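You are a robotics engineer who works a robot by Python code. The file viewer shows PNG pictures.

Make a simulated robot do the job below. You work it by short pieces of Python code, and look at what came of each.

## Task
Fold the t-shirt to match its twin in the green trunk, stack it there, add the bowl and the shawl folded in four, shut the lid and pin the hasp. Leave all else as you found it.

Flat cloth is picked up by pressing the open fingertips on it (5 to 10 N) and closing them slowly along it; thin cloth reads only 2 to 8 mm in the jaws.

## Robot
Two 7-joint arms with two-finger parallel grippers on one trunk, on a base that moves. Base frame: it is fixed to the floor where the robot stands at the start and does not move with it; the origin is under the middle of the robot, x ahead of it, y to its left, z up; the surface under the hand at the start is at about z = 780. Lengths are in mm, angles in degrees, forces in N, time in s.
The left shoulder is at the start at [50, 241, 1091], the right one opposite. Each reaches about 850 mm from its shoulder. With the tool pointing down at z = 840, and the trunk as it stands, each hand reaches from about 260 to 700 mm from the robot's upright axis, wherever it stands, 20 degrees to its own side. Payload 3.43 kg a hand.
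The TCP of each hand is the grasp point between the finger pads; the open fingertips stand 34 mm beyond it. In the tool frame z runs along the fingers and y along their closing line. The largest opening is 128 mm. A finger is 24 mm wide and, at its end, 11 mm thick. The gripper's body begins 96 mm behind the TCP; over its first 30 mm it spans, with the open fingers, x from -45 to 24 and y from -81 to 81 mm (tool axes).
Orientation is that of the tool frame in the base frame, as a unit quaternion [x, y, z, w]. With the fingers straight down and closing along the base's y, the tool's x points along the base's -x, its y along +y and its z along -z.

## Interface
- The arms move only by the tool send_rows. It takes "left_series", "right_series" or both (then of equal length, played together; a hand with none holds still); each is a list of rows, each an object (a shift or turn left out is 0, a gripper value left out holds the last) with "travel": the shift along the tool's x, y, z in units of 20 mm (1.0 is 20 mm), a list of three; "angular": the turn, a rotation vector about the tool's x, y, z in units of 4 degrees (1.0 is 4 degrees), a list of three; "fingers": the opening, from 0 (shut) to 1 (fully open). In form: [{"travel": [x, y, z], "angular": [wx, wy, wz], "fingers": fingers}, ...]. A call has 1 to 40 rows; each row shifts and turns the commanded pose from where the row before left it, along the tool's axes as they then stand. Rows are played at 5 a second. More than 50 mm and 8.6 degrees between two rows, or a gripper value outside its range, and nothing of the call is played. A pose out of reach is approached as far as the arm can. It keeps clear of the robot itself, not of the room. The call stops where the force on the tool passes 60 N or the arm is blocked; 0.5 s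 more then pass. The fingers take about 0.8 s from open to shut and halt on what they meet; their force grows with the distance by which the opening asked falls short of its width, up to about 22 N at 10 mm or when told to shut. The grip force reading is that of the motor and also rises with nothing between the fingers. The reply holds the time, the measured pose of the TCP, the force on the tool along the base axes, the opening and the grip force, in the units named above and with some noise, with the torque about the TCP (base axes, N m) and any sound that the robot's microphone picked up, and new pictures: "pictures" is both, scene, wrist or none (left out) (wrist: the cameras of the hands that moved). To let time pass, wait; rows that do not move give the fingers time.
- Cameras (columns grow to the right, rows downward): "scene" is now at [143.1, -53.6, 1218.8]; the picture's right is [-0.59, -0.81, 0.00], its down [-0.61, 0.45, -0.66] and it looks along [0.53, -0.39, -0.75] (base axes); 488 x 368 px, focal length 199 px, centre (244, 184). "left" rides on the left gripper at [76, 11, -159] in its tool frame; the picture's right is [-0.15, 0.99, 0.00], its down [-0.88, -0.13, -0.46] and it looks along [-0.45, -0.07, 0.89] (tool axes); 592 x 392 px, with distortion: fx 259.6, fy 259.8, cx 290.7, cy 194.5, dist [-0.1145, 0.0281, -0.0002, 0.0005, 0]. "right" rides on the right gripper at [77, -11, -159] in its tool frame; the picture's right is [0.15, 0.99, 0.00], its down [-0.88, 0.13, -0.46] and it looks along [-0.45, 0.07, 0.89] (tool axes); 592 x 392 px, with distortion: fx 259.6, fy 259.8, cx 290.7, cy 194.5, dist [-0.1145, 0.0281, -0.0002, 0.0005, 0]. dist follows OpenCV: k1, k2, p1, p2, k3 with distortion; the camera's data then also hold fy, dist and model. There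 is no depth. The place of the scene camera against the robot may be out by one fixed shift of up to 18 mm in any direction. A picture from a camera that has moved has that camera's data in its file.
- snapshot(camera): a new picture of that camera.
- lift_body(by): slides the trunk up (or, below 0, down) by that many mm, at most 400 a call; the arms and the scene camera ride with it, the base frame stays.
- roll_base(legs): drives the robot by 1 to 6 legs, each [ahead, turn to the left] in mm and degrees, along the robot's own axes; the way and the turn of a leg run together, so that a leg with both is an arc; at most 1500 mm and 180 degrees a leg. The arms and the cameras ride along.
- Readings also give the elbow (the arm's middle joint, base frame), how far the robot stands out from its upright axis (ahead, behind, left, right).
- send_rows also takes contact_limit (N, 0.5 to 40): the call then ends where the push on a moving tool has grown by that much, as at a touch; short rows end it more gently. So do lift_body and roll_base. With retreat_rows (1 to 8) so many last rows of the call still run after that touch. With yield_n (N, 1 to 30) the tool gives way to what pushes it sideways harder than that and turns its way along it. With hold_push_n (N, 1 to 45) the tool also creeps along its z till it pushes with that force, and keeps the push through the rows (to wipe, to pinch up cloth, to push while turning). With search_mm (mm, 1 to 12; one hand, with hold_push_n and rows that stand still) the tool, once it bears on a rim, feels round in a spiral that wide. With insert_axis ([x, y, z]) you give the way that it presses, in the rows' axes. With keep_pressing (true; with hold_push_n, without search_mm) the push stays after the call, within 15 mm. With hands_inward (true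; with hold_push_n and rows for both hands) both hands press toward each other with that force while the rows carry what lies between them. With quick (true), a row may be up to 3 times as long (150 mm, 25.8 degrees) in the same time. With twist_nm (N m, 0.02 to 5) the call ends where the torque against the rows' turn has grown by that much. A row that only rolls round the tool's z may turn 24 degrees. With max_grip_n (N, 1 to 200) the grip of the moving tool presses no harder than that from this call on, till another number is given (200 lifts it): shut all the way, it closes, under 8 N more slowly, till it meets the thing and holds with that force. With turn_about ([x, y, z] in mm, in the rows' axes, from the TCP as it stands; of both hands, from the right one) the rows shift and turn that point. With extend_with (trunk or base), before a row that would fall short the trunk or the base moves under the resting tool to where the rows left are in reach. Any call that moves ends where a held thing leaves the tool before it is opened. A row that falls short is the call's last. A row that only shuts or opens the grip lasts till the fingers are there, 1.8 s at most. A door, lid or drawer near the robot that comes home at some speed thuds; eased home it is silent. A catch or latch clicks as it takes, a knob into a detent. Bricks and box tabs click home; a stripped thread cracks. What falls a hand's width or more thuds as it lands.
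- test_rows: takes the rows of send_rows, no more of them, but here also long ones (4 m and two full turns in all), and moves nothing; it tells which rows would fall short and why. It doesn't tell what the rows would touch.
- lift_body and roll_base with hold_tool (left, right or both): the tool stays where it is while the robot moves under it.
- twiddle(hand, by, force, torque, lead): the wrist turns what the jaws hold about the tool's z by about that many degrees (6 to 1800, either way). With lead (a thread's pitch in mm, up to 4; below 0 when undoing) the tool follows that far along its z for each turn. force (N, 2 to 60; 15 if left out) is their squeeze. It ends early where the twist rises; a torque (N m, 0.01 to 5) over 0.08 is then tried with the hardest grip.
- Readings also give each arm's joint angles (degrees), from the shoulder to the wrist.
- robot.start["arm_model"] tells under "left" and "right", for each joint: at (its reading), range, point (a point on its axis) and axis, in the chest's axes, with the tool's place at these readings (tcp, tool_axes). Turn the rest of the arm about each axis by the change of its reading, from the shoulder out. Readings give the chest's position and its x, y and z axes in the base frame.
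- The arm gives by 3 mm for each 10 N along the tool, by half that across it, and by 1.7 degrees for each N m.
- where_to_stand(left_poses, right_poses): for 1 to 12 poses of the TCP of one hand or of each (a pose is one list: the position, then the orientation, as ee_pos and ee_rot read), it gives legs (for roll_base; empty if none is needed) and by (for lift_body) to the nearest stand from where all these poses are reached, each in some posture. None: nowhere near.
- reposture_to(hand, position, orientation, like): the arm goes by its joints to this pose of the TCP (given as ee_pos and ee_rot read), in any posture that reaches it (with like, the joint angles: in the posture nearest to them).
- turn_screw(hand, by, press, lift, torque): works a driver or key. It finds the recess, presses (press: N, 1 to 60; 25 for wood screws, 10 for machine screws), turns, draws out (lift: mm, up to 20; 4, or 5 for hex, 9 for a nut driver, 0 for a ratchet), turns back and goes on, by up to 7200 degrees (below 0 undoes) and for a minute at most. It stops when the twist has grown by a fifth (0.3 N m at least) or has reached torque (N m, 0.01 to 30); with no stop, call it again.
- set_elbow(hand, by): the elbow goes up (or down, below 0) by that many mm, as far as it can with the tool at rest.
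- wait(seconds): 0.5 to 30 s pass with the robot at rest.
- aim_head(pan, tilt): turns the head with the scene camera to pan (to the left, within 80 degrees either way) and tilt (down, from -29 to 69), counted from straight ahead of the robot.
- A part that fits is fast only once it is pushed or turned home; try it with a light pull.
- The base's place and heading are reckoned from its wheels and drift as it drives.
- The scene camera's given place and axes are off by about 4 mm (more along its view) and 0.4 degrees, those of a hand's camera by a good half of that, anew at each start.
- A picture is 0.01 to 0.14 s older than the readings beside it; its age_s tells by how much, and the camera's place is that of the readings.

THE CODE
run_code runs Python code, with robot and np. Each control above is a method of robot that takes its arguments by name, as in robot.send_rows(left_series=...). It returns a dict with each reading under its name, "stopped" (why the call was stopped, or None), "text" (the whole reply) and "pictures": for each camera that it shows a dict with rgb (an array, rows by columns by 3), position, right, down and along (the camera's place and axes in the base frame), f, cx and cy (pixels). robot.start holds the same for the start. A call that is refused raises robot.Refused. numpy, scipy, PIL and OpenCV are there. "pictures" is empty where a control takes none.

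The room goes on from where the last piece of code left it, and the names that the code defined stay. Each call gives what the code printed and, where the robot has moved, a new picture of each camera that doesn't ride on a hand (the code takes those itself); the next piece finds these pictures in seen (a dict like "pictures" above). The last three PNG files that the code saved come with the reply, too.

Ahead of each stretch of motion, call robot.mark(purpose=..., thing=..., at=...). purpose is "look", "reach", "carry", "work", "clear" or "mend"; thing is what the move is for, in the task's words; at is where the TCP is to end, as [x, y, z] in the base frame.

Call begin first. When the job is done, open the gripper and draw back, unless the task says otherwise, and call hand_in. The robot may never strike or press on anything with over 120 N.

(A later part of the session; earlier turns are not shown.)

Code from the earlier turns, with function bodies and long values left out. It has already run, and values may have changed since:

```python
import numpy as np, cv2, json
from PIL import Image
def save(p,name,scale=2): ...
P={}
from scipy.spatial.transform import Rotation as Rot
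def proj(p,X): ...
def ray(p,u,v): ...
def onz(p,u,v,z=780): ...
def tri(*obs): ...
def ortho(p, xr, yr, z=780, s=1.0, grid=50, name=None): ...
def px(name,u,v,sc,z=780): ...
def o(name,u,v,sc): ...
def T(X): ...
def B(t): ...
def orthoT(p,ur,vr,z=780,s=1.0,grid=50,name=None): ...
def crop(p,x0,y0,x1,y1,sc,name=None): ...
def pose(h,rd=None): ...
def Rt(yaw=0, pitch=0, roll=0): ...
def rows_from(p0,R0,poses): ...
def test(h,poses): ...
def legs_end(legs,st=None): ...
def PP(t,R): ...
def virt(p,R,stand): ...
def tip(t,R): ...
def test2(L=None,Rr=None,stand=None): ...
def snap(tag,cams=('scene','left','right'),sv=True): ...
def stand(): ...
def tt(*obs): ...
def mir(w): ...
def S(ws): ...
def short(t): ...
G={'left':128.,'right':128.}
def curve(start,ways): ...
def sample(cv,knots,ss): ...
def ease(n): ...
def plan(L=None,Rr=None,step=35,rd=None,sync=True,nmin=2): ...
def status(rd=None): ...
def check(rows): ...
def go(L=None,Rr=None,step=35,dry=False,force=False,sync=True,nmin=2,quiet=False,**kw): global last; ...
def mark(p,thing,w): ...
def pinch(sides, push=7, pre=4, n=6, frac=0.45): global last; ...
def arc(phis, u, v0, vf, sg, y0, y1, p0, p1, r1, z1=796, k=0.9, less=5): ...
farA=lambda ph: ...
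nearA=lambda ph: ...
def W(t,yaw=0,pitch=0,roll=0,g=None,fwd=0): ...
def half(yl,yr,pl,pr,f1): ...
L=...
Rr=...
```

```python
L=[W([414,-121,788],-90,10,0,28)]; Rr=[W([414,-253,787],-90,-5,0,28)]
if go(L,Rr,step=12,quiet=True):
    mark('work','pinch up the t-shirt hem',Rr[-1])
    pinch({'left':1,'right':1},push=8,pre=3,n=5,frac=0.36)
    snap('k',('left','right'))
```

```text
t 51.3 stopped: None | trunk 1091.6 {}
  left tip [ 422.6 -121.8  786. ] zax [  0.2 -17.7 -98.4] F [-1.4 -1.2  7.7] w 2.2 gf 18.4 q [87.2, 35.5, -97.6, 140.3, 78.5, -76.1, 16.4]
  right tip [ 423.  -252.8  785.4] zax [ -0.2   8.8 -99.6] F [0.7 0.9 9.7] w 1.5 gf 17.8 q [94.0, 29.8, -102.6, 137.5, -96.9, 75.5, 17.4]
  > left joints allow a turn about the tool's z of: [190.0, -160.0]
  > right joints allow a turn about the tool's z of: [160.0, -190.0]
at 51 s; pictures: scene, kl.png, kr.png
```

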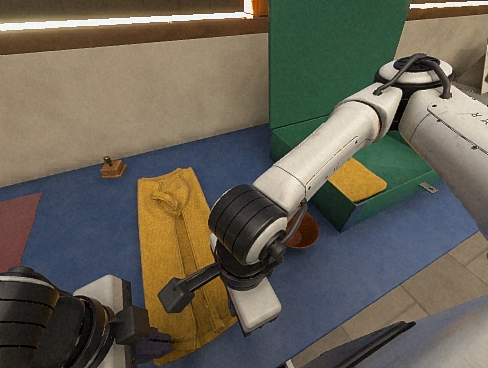

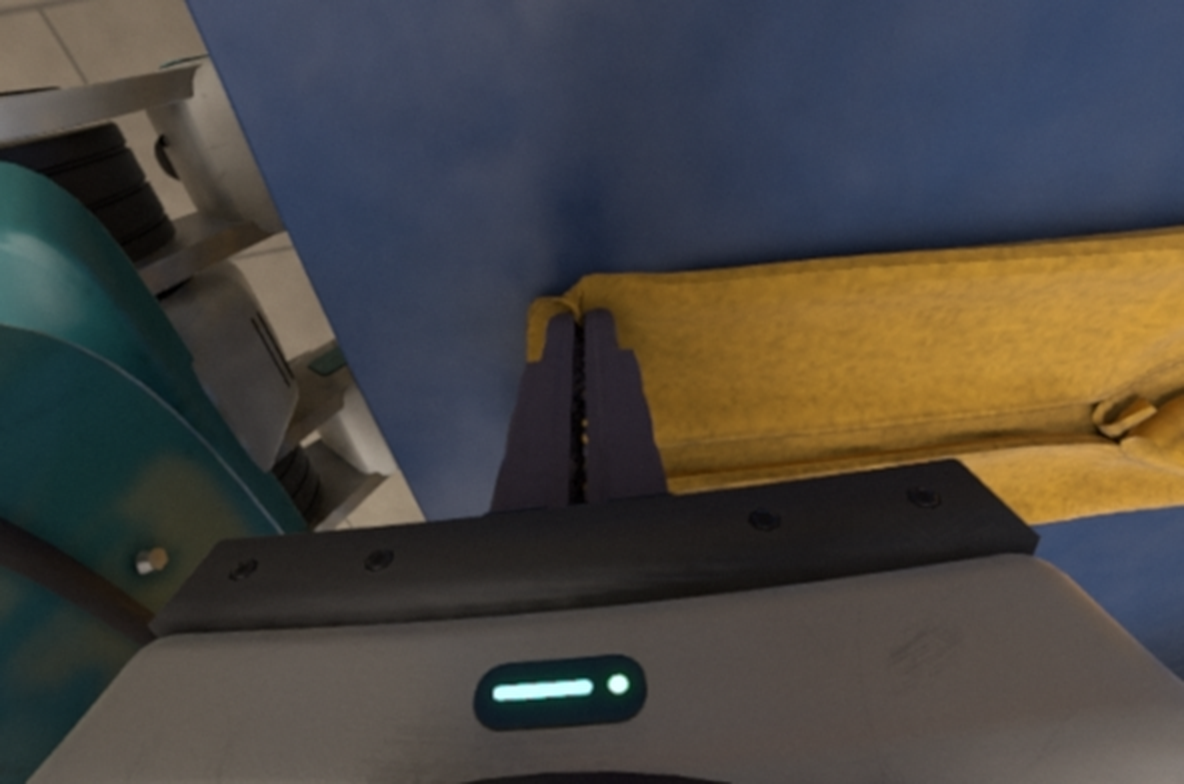

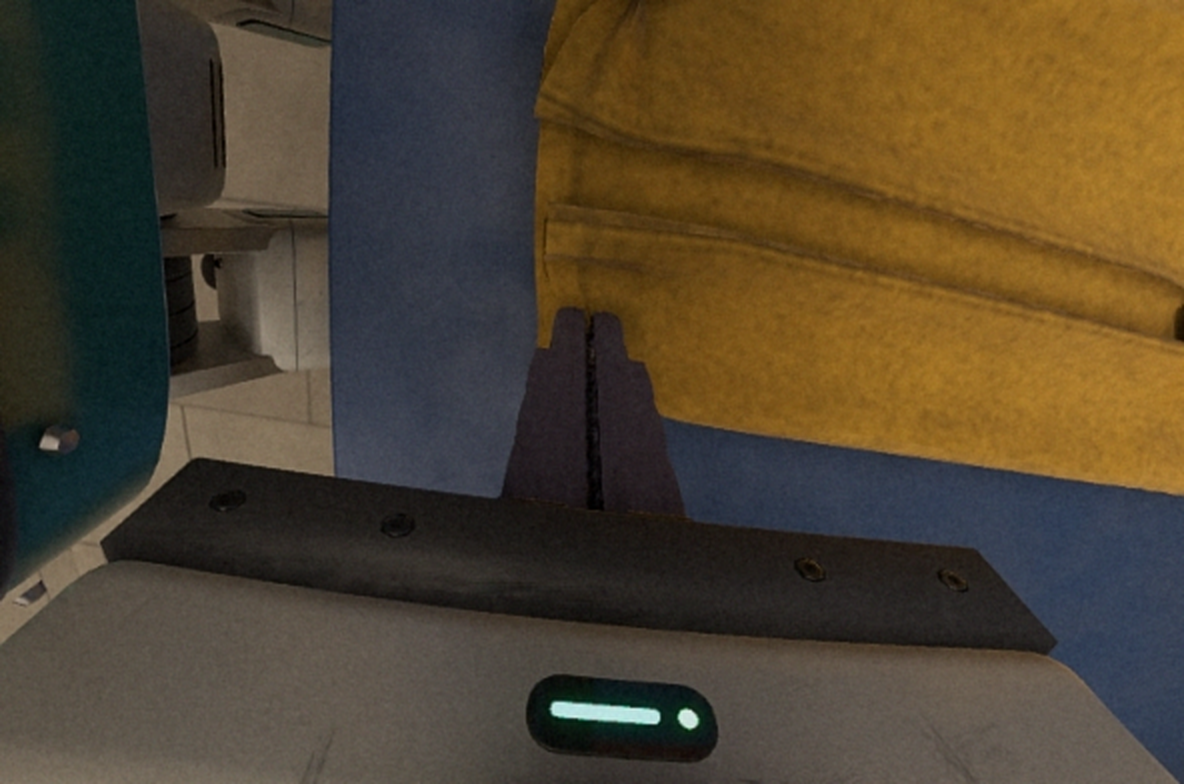

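```python
snap('k',sv=False)
a=np.hstack([np.array(crop(P['kl'],240,115,350,205,7)),np.array(crop(P['kr'],240,115,350,205,7))]); Image.fromarray(a).save('c.png')
crop(P['ks'],125,280,255,368,9,'c2.png')
print(T(px('kr',537,300,2,784)),T(px('kr',535,200,2,784)),T(px('kl',532,302,2,784)))
```

```text
[ 402.5 -239.   784. ] [ 397.2 -201.9  784. ] [ 406.1 -101.3  784. ]
at 51 s; pictures: c.png, c2.png
```

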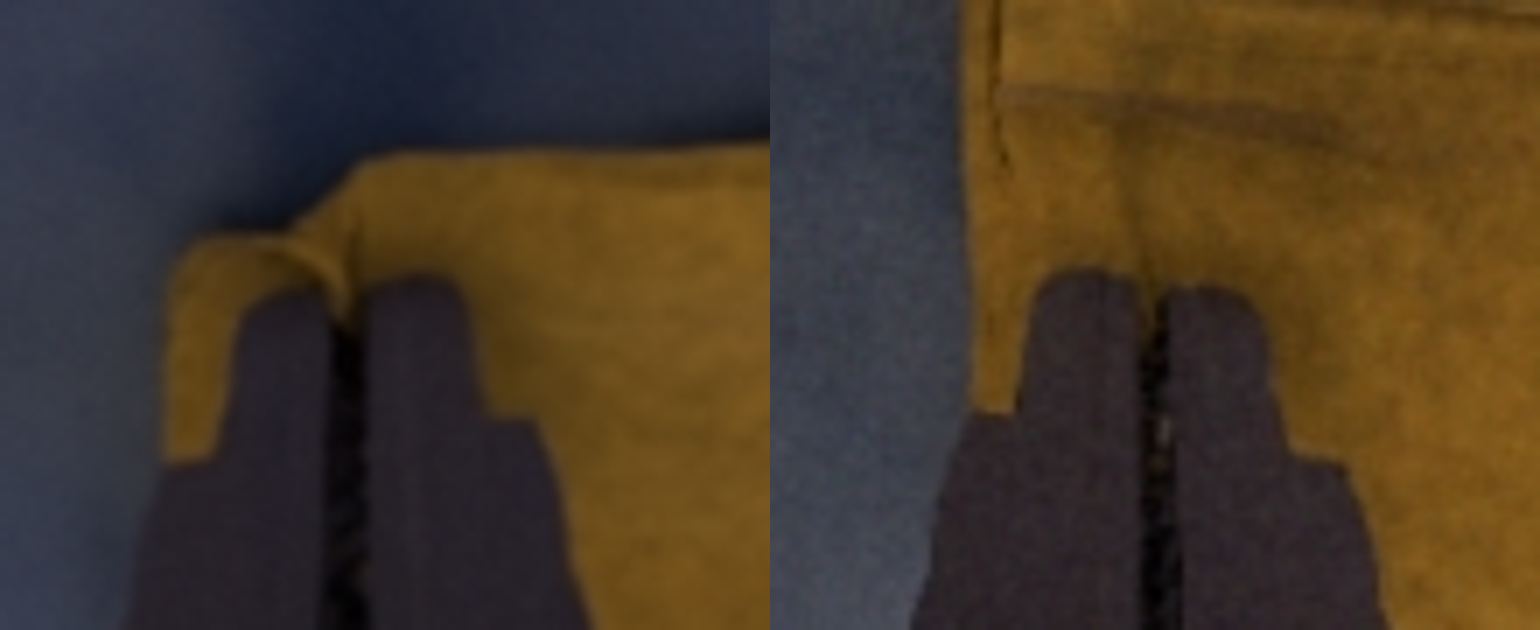

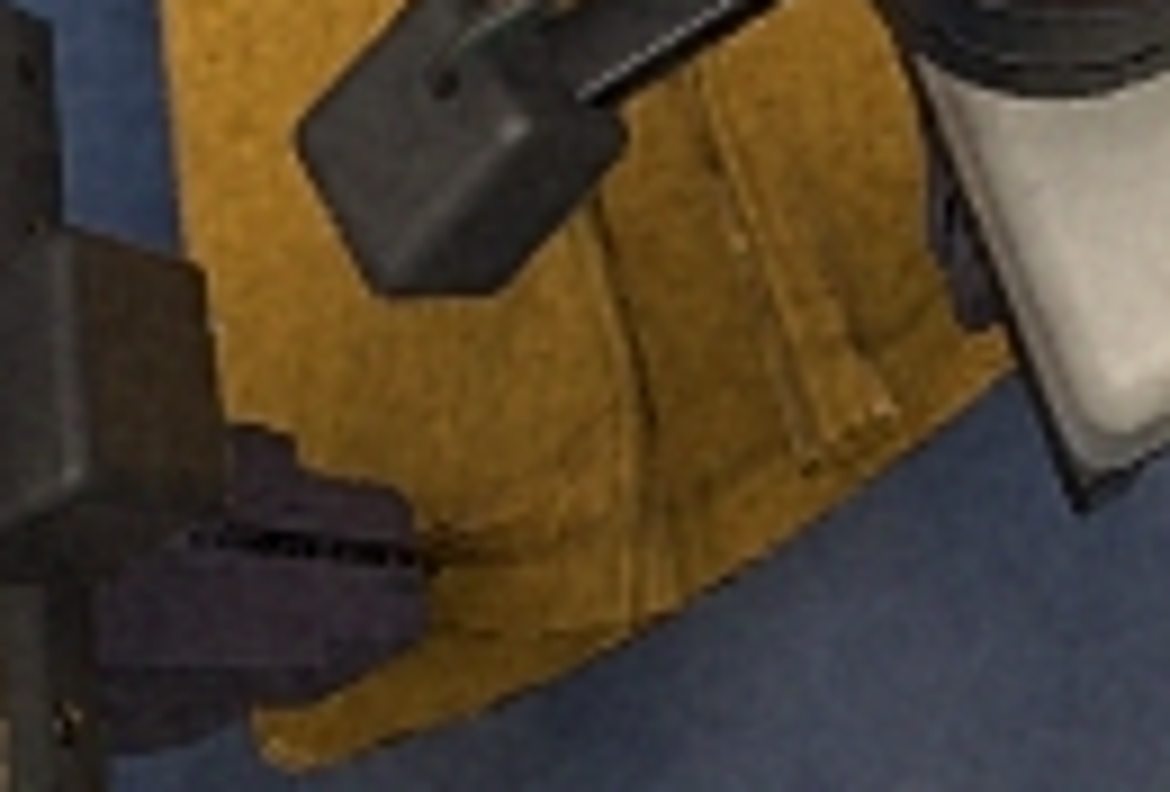

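```python
mark('mend','t-shirt hem: lay the thin pleat back',W([414,-253,787]))
kw={}
for h in ('left','right'):
    kw[h+'_series']=[{'travel':[0,-11/4/20,0],'fingers':28*(i+1)/4/128} for i in range(4)]+[{'travel':[0,0,0],'fingers':28/128}]
last=robot.send_rows(**kw); G['left']=G['right']=28.
status()
def scoop(uf,v,zf,w,yaw,pitch,dz=4.2,cap=10):
    th=min(cap,np.degrees(np.arcsin(dz/(w+11))))
    return W([uf-w/2*np.cos(np.radians(th)),v,zf-w/2*np.sin(np.radians(th))],yaw,pitch,0,w,th)
L=[scoop(434,-121,786.5,w,-90,10) for w in (44,30,20,10)]; Rr=[scoop(434,-253,785.5,w,-90,-5) for w in (44,30,20,10)]
print(test2(L,Rr))
snap('l',('left','right'))
```

```text
t 52.4 stopped: None | trunk 1091.5 {}
  left tip [ 414.8 -122.5  786.1] zax [  1.  -17.6 -98.4] F [3.7 0.7 6.1] w 27.4 gf 0.0 q [87.1, 34.6, -97.7, 142.0, 77.2, -76.7, 19.1]
  right tip [ 414.6 -252.5  785.7] zax [  0.1   9.1 -99.6] F [4.3 1.9 9.3] w 26.6 gf 0.0 q [93.8, 29.4, -102.5, 139.3, -97.9, 75.7, 20.3]
  > left joints allow a turn about the tool's z of: [190.0, -160.0]
  > right joints allow a turn about the tool's z of: [150.0, -190.0]
every row is in reach
at 52 s; pictures: scene, ll.png, lr.png
```

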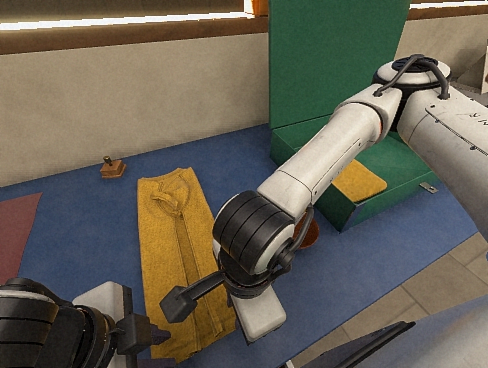

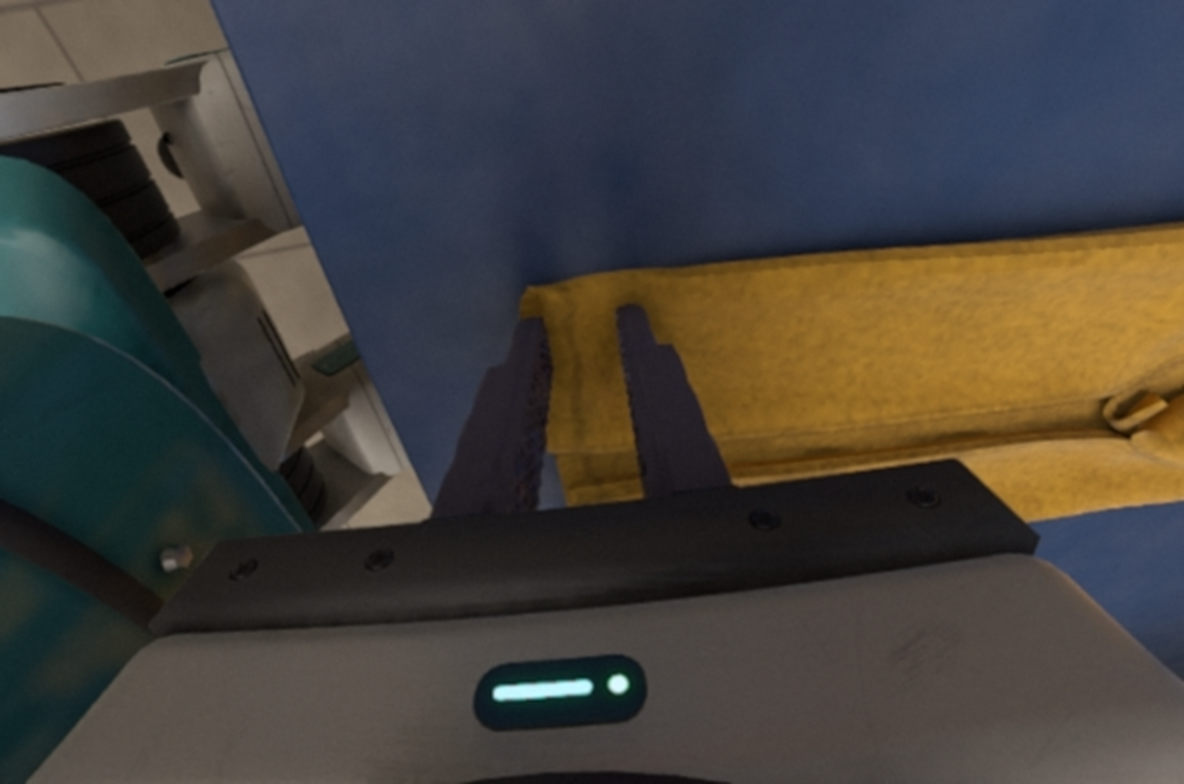

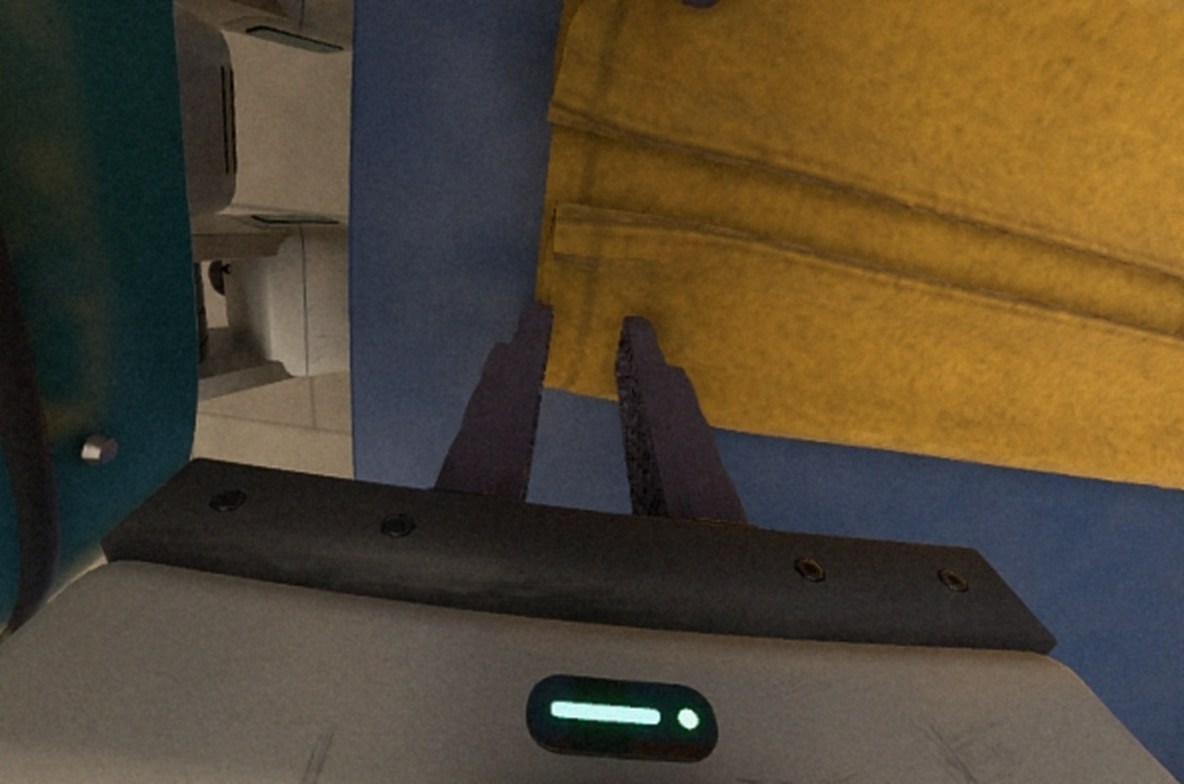

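```python
print(T(px('ll',525,288,2,784)),T(px('lr',538,295,2,784)))
OFF={'left':np.zeros(3),'right':np.zeros(3)}
def pose(h,rd=None):
    rd=rd or last
    off=OFF[h] if OFF.get('for') is rd else 0
    return np.array(rd[h+'_ee_pos'],float)+off, Rot.from_quat(rd[h+'_ee_rot'])
def pressed(*hs):
    for h in ('left','right'):
        OFF[h]=np.array([0,0,-0.3*max(0,last[h+'_force'][2])]) if h in hs else np.zeros(3)
    OFF['for']=last
pressed('left','right')
L=[W([414,-122,795],-90,10,0,30,1),scoop(434,-124,797,44,-90,10),scoop(434,-124,789,44,-90,10)]
Rr=[W([414,-253,794],-90,-5,0,30,1),scoop(434,-253,796,44,-90,-5),scoop(434,-253,788,44,-90,-5)]
mark('mend','t-shirt hem: grip all layers',Rr[-1])
go(L,Rr,step=7)
def scoop_close(specs,ws,push=8,pre=3):
    global last
    kw={}
    for h,f in specs.items():
        seq=[f(w) for w in ws]
        rows=[{'travel':[0,0,0],'fingers':ws[0]/128} for _ in range(pre)]
        rows+=rows_from(seq[0][0],seq[0][1],seq[1:])
        rows+=[{'travel':[0,0,0],'fingers':0}]*3
        kw[h+'_series']=rows
    last=robot.send_rows(hold_push_n=push,**kw)
    for h in specs: G[h]=0.
    status()
snap('m',('left','right'))
```

```text
[397.  -95.8 784. ] [ 394.4 -236.7  784. ]
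t 54.7 stopped: None | trunk 1091.5 {}
  left tip [ 411.8 -124.   785.6] zax [  4.3 -17.3 -98.4] F [-0.7  0.1 -0.4] w 44.4 gf 0.2 q [87.0, 33.1, -98.3, 143.7, 74.4, -77.9, 22.0]
  right tip [ 410.4 -253.4  786. ] zax [  7.2   8.3 -99.4] F [-0.3  1.7  1.3] w 45.1 gf 0.0 q [94.3, 27.1, -103.3, 142.8, -102.7, 77.7, 26.1]
  > left joints allow a turn about the tool's z of: [200.0, -160.0]
  > right joints allow a turn about the tool's z of: [150.0, -200.0]
at 55 s; pictures: scene, ml.png, mr.png
```

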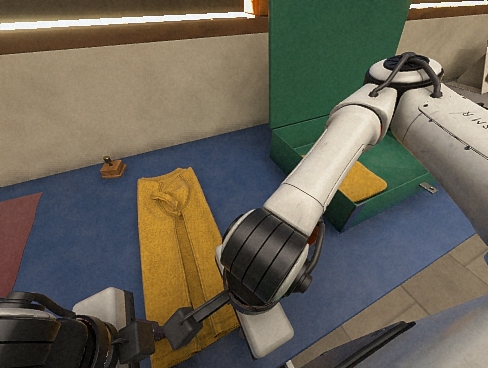

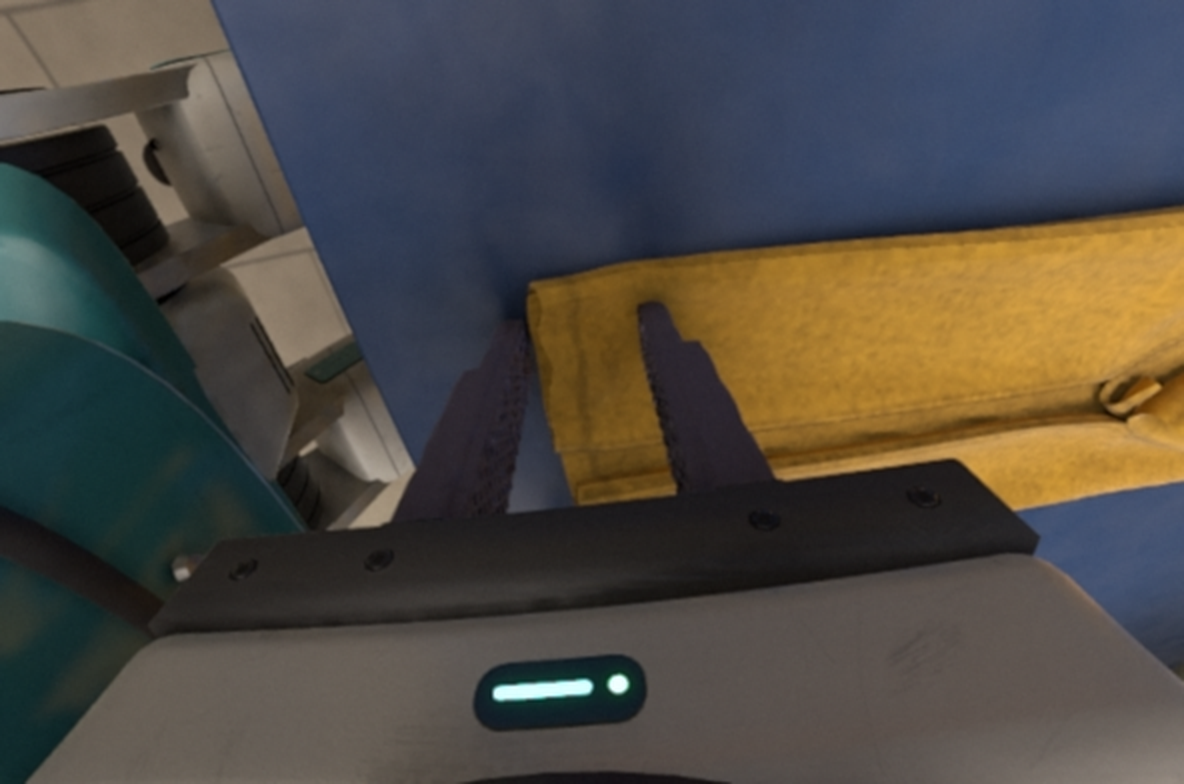

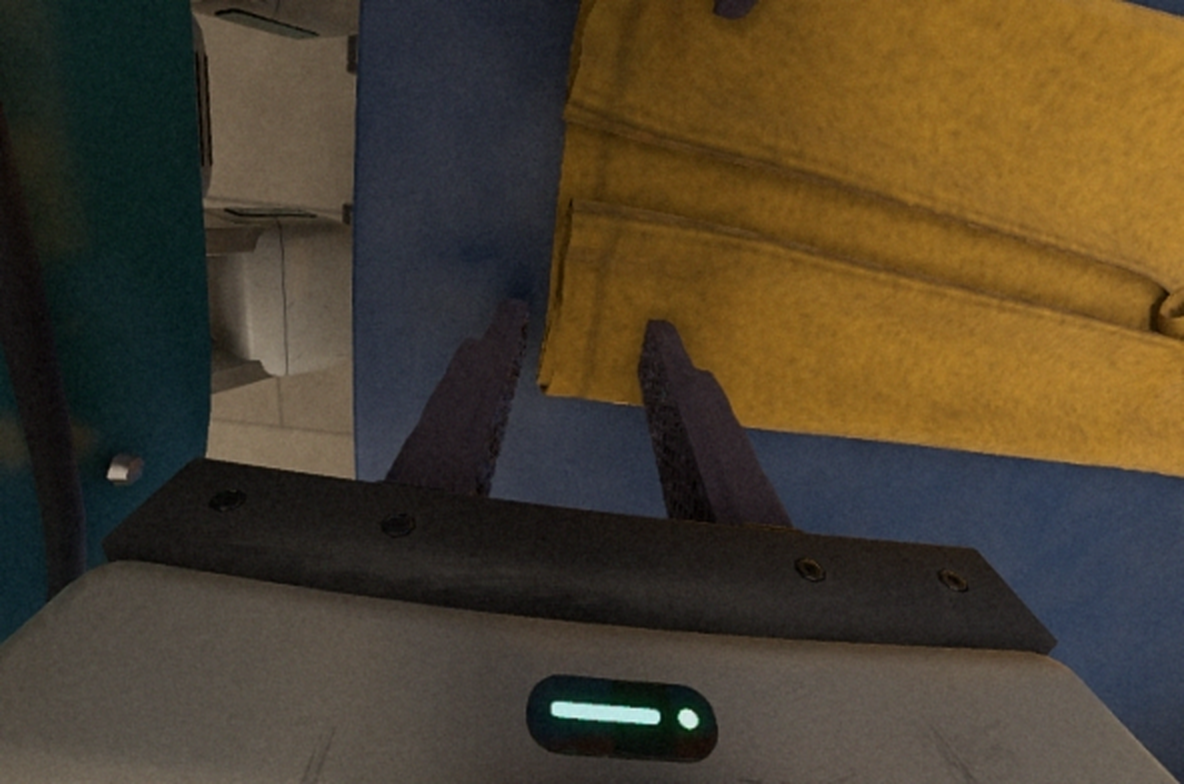

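```python
scoop_close({'left':lambda w:scoop(434,-124,789,w,-90,10),'right':lambda w:scoop(434,-253,788,w,-90,-5)},[44,38,32,26,20,14,8],push=8,pre=4)
snap('n',sv=False)
a=np.hstack([np.array(crop(P['nl'],220,95,370,245,5)),np.array(crop(P['nr'],220,95,370,245,5))]); Image.fromarray(a).save('c.png')
crop(P['ns'],125,280,255,368,9,'c2.png');
```

```text
t 56.9 stopped: None | trunk 1091.6 {}
  left tip [ 424.9 -125.6  784.3] zax [ 11.3 -16.8 -97.9] F [-0.3  0.   7.6] w 14.8 gf 1.8 q [87.2, 31.9, -99.3, 143.9, 70.0, -79.4, 23.6]
  right tip [ 423.8 -252.1  784.3] zax [ 16.2   8.5 -98.3] F [-2.9  2.1  7.2] w 12.9 gf 2.9 q [94.3, 25.7, -104.8, 144.1, -108.9, 79.5, 29.5]
  > left hand out of reach, approached as far as the arm can: row 9 (row 9: joint 4 at its end (1 is at the shoulder); short by 2.0 mm and 2.0 degrees)
  > left joints allow a turn about the tool's z of: [310.0, -160.0]
  > right joints allow a turn about the tool's z of: [160.0, -60.0]
at 57 s; pictures: scene, c.png, c2.png
```

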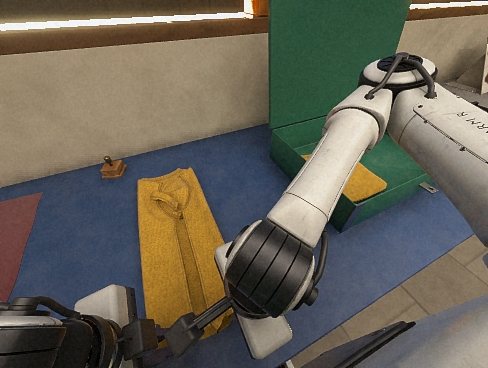

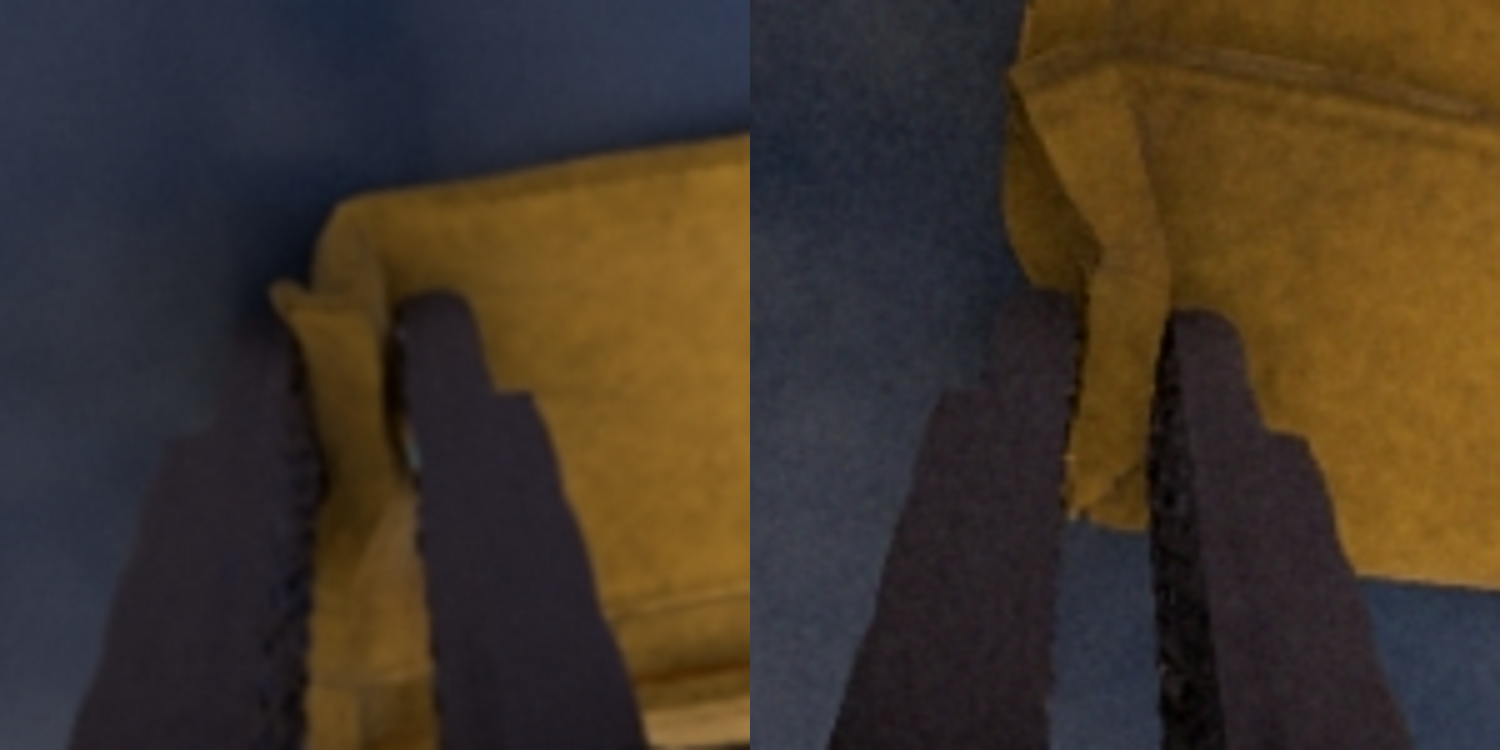

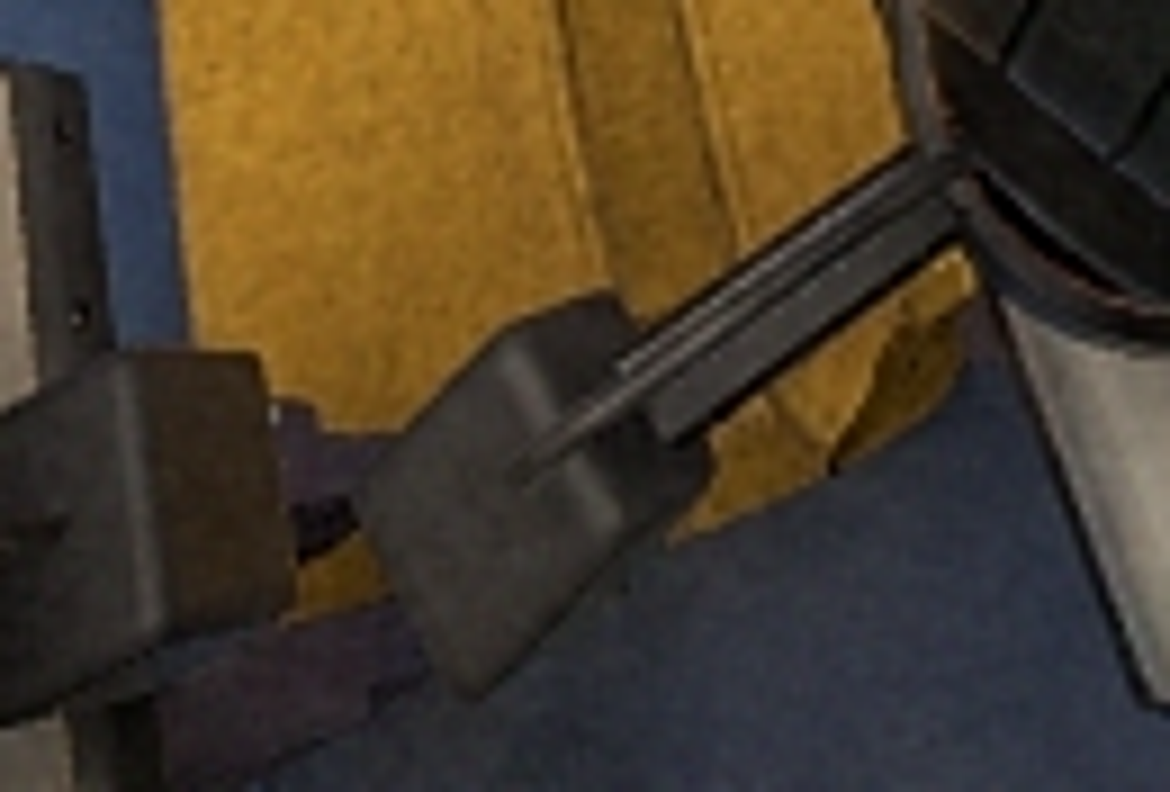

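```python
rows=[{'travel':[0,0.08,0],'fingers':8/128}]+[{'travel':[0,0,0],'fingers':0}]*3
last=robot.send_rows(left_series=rows,right_series=rows); G['left']=G['right']=0.
status()
snap('n',sv=False)
a=np.hstack([np.array(crop(P['nl'],220,95,370,245,5)),np.array(crop(P['nr'],220,95,370,245,5))]); Image.fromarray(a).save('c.png')
```

```text
t 62.6 stopped: None | trunk 1091.6 {}
  left tip [ 426.9 -125.7  784.8] zax [ 11.6 -17.9 -97.7] F [ 0.7 -0.7  8.8] w 8.9 gf 7.0 q [87.1, 32.7, -99.2, 144.1, 69.6, -78.8, 23.0]
  right tip [ 427.2 -252.   784.5] zax [ 16.5   8.5 -98.3] F [1.2 2.7 5.8] w 5.2 gf 22.2 q [94.4, 25.9, -104.8, 143.8, -109.0, 79.4, 28.9]
  > left joints allow a turn about the tool's z of: [310.0, -160.0]
  > right joints allow a turn about the tool's z of: [160.0, -60.0]
at 63 s; pictures: scene, c.png
```

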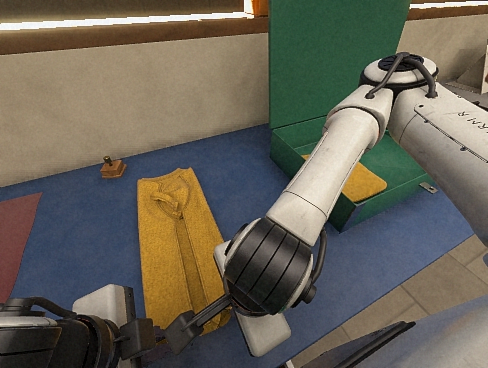

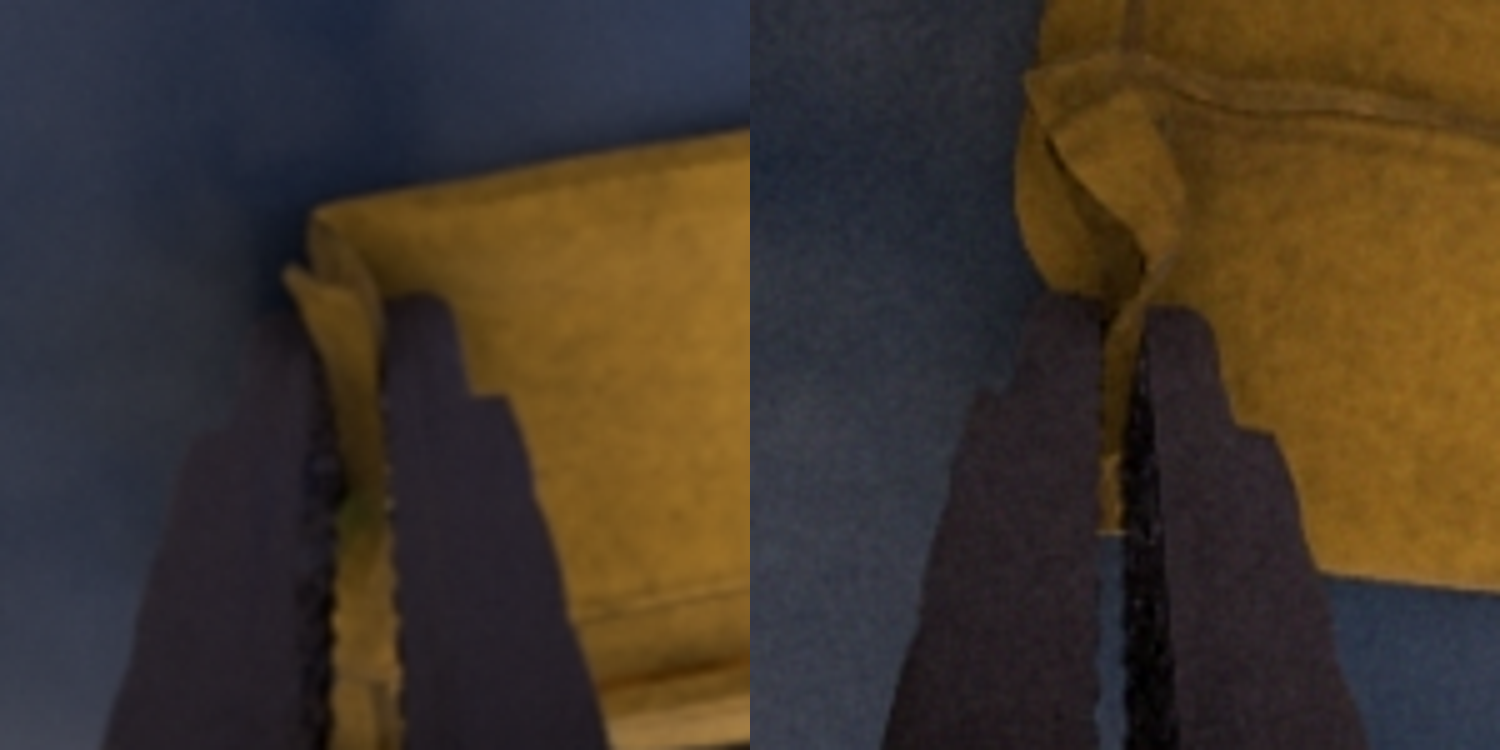

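```python
def harc(phis,v0,v1,pitch,f0,u0=427,uf=644,less=12,k=0.85,z1=803,f1=22):
    out=[]
    for ph in phis:
        f=ph/180; a=uf-u0-less*f
        out.append(W([uf-a*np.cos(np.radians(ph)),v0+(v1-v0)*f,786+(z1-786)*f+k*a*np.sin(np.radians(ph))],-90,pitch,0,0,f0+(f1-f0)*f))
    return out
HL=lambda ph: harc(ph,-125,-133,10,5); HR=lambda ph: harc(ph,-252.5,-262,-5,7)
pressed('left','right')
mark('work','fold the t-shirt in half',HR([180])[0])
if go(HL([8,25,50]),HR([8,25,50]),step=22): snap('p')
```

```text
t 65.1 stopped: None | trunk 1091.6 {}
  left tip [ 506.6 -127.4  930. ] zax [ 16.2 -16.5 -97.3] F [ 0.7 -0.4 -1.4] w 7.4 gf 4.5 q [103.2, 34.6, -80.8, 129.1, 98.8, -87.4, 5.9]
  right tip [ 507.2 -255.9  929.6] zax [ 19.3   8.4 -97.8] F [ 1.3  2.1 -0.3] w 5.2 gf 21.0 q [109.1, 32.9, -86.0, 129.2, -80.1, 87.3, 6.2]
  > left joints allow a turn about the tool's z of: [180.0, -170.0]
  > right joints allow a turn about the tool's z of: [170.0, -180.0]
at 65 s; pictures: scene, ps.png, pl.png, pr.png
```

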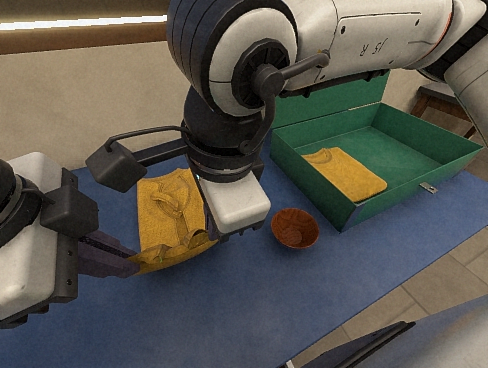

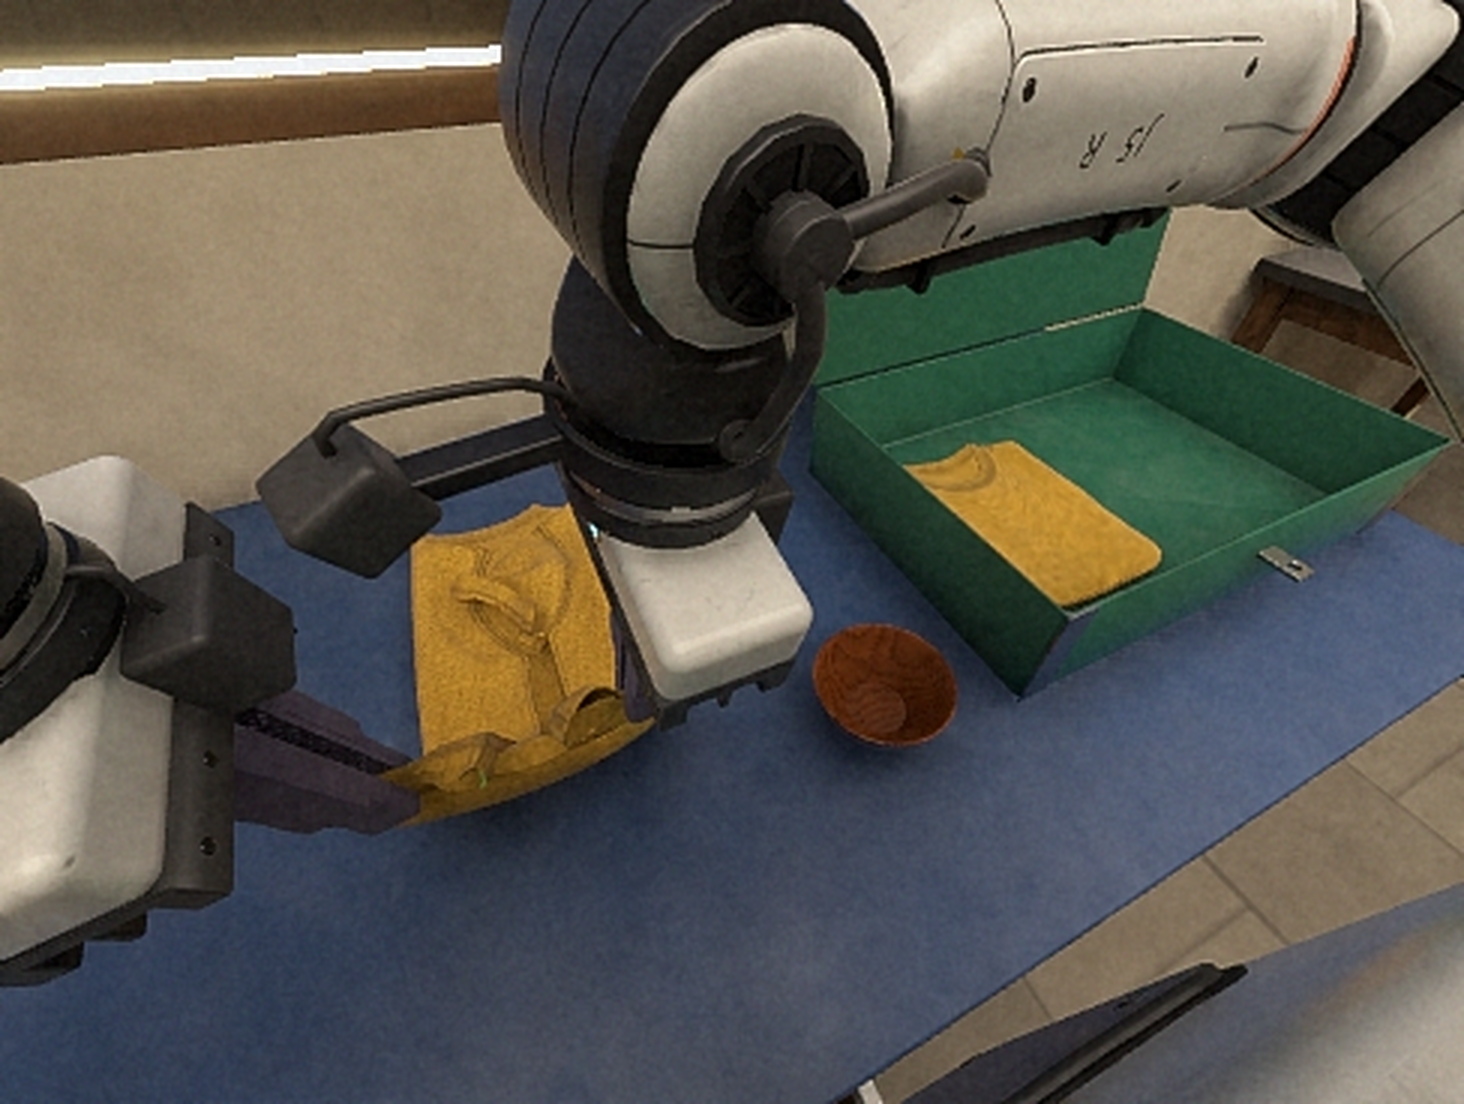

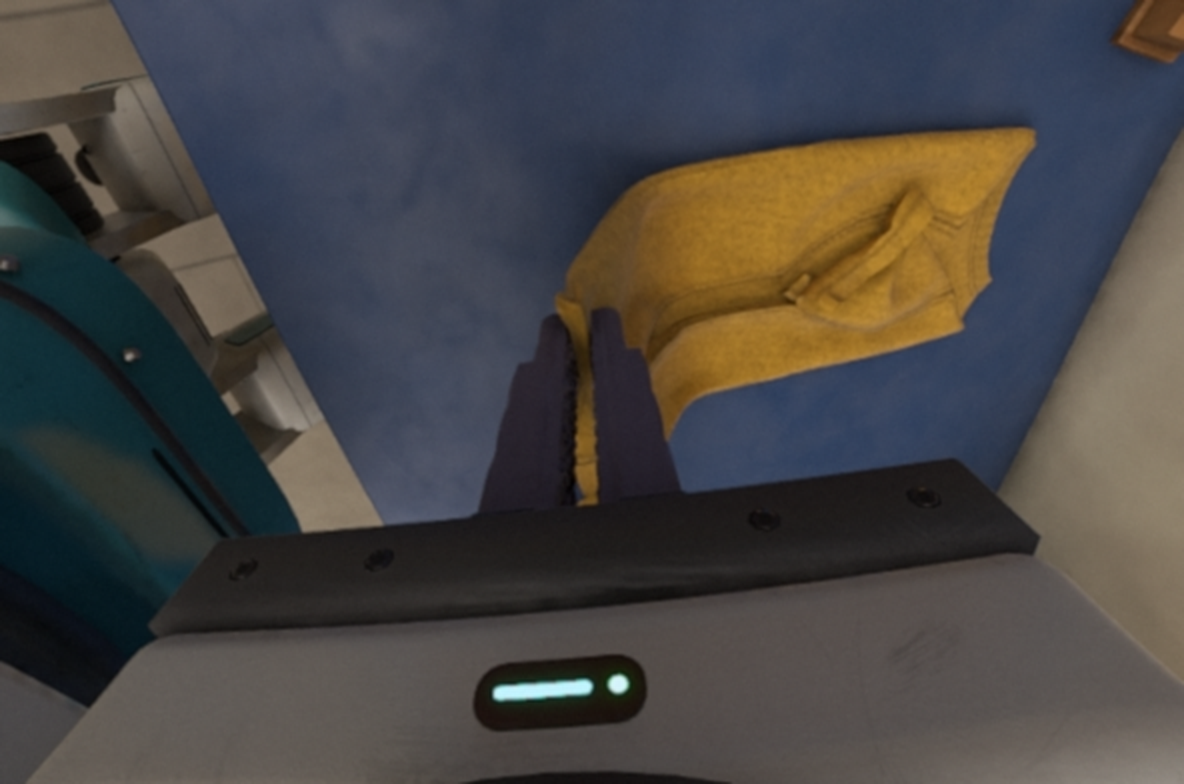

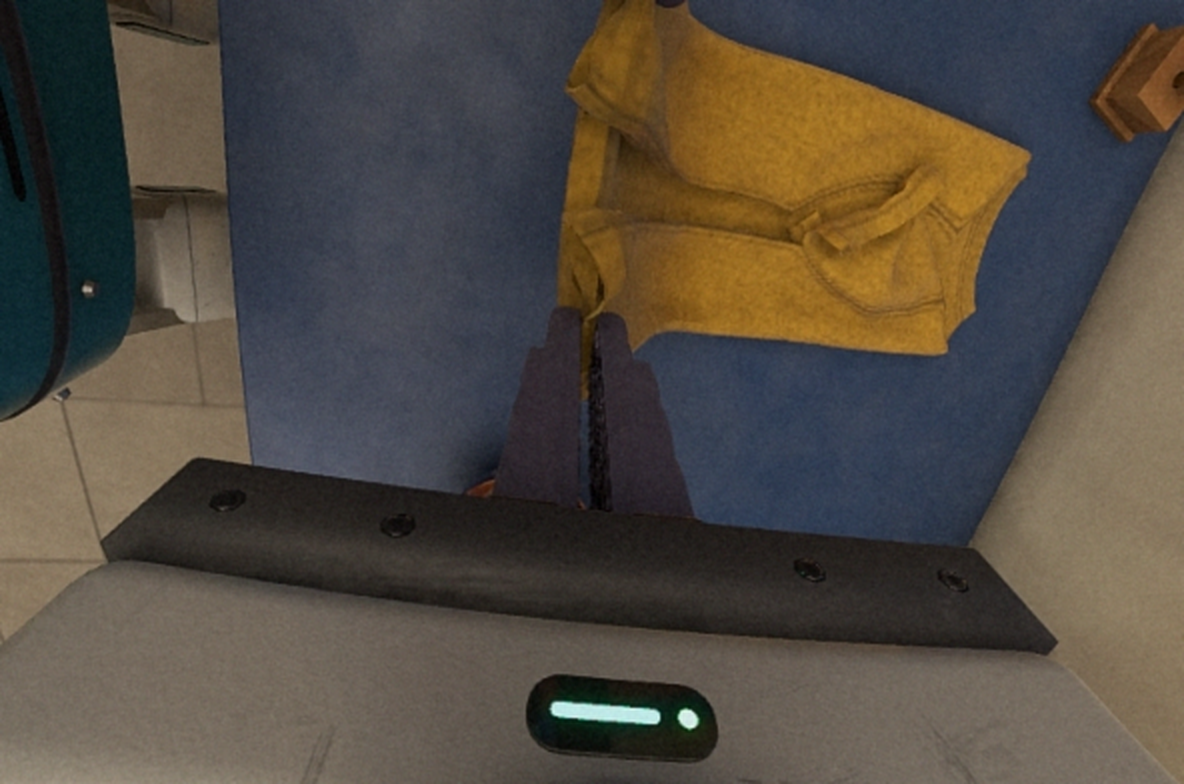

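```python
ph=[70,90,115,140,160,174]
if go(HL(ph),HR(ph),step=26):
    snap('q',sv=False); orthoT(P['qs'],(500,950),(-400,0),z=792,s=2,name='o.png'); save(P['ql'],'ql.png'); save(P['qr'],'qr.png')
```

```text
t 69.5 stopped: None | trunk 1091.1 {}
  left tip [ 848.2 -132.5  819.9] zax [ 36.1 -17.4 -91.6] F [ 0.8 -0.3  1.1] w 7.4 gf 4.2 q [86.7, 14.4, -88.5, 59.1, 78.6, -66.8, -45.2]
  right tip [ 848.1 -261.8  820.4] zax [ 36.2   8.4 -92.8] F [2.1 3.1 1.1] w 5.2 gf 21.8 q [90.3, 13.3, -94.9, 58.0, -99.1, 67.6, -44.0]
  > left joints allow a turn about the tool's z of: [120.0, -220.0]
  > right joints allow a turn about the tool's z of: [220.0, -120.0]
at 70 s; pictures: scene, o.png, ql.png, qr.png
```

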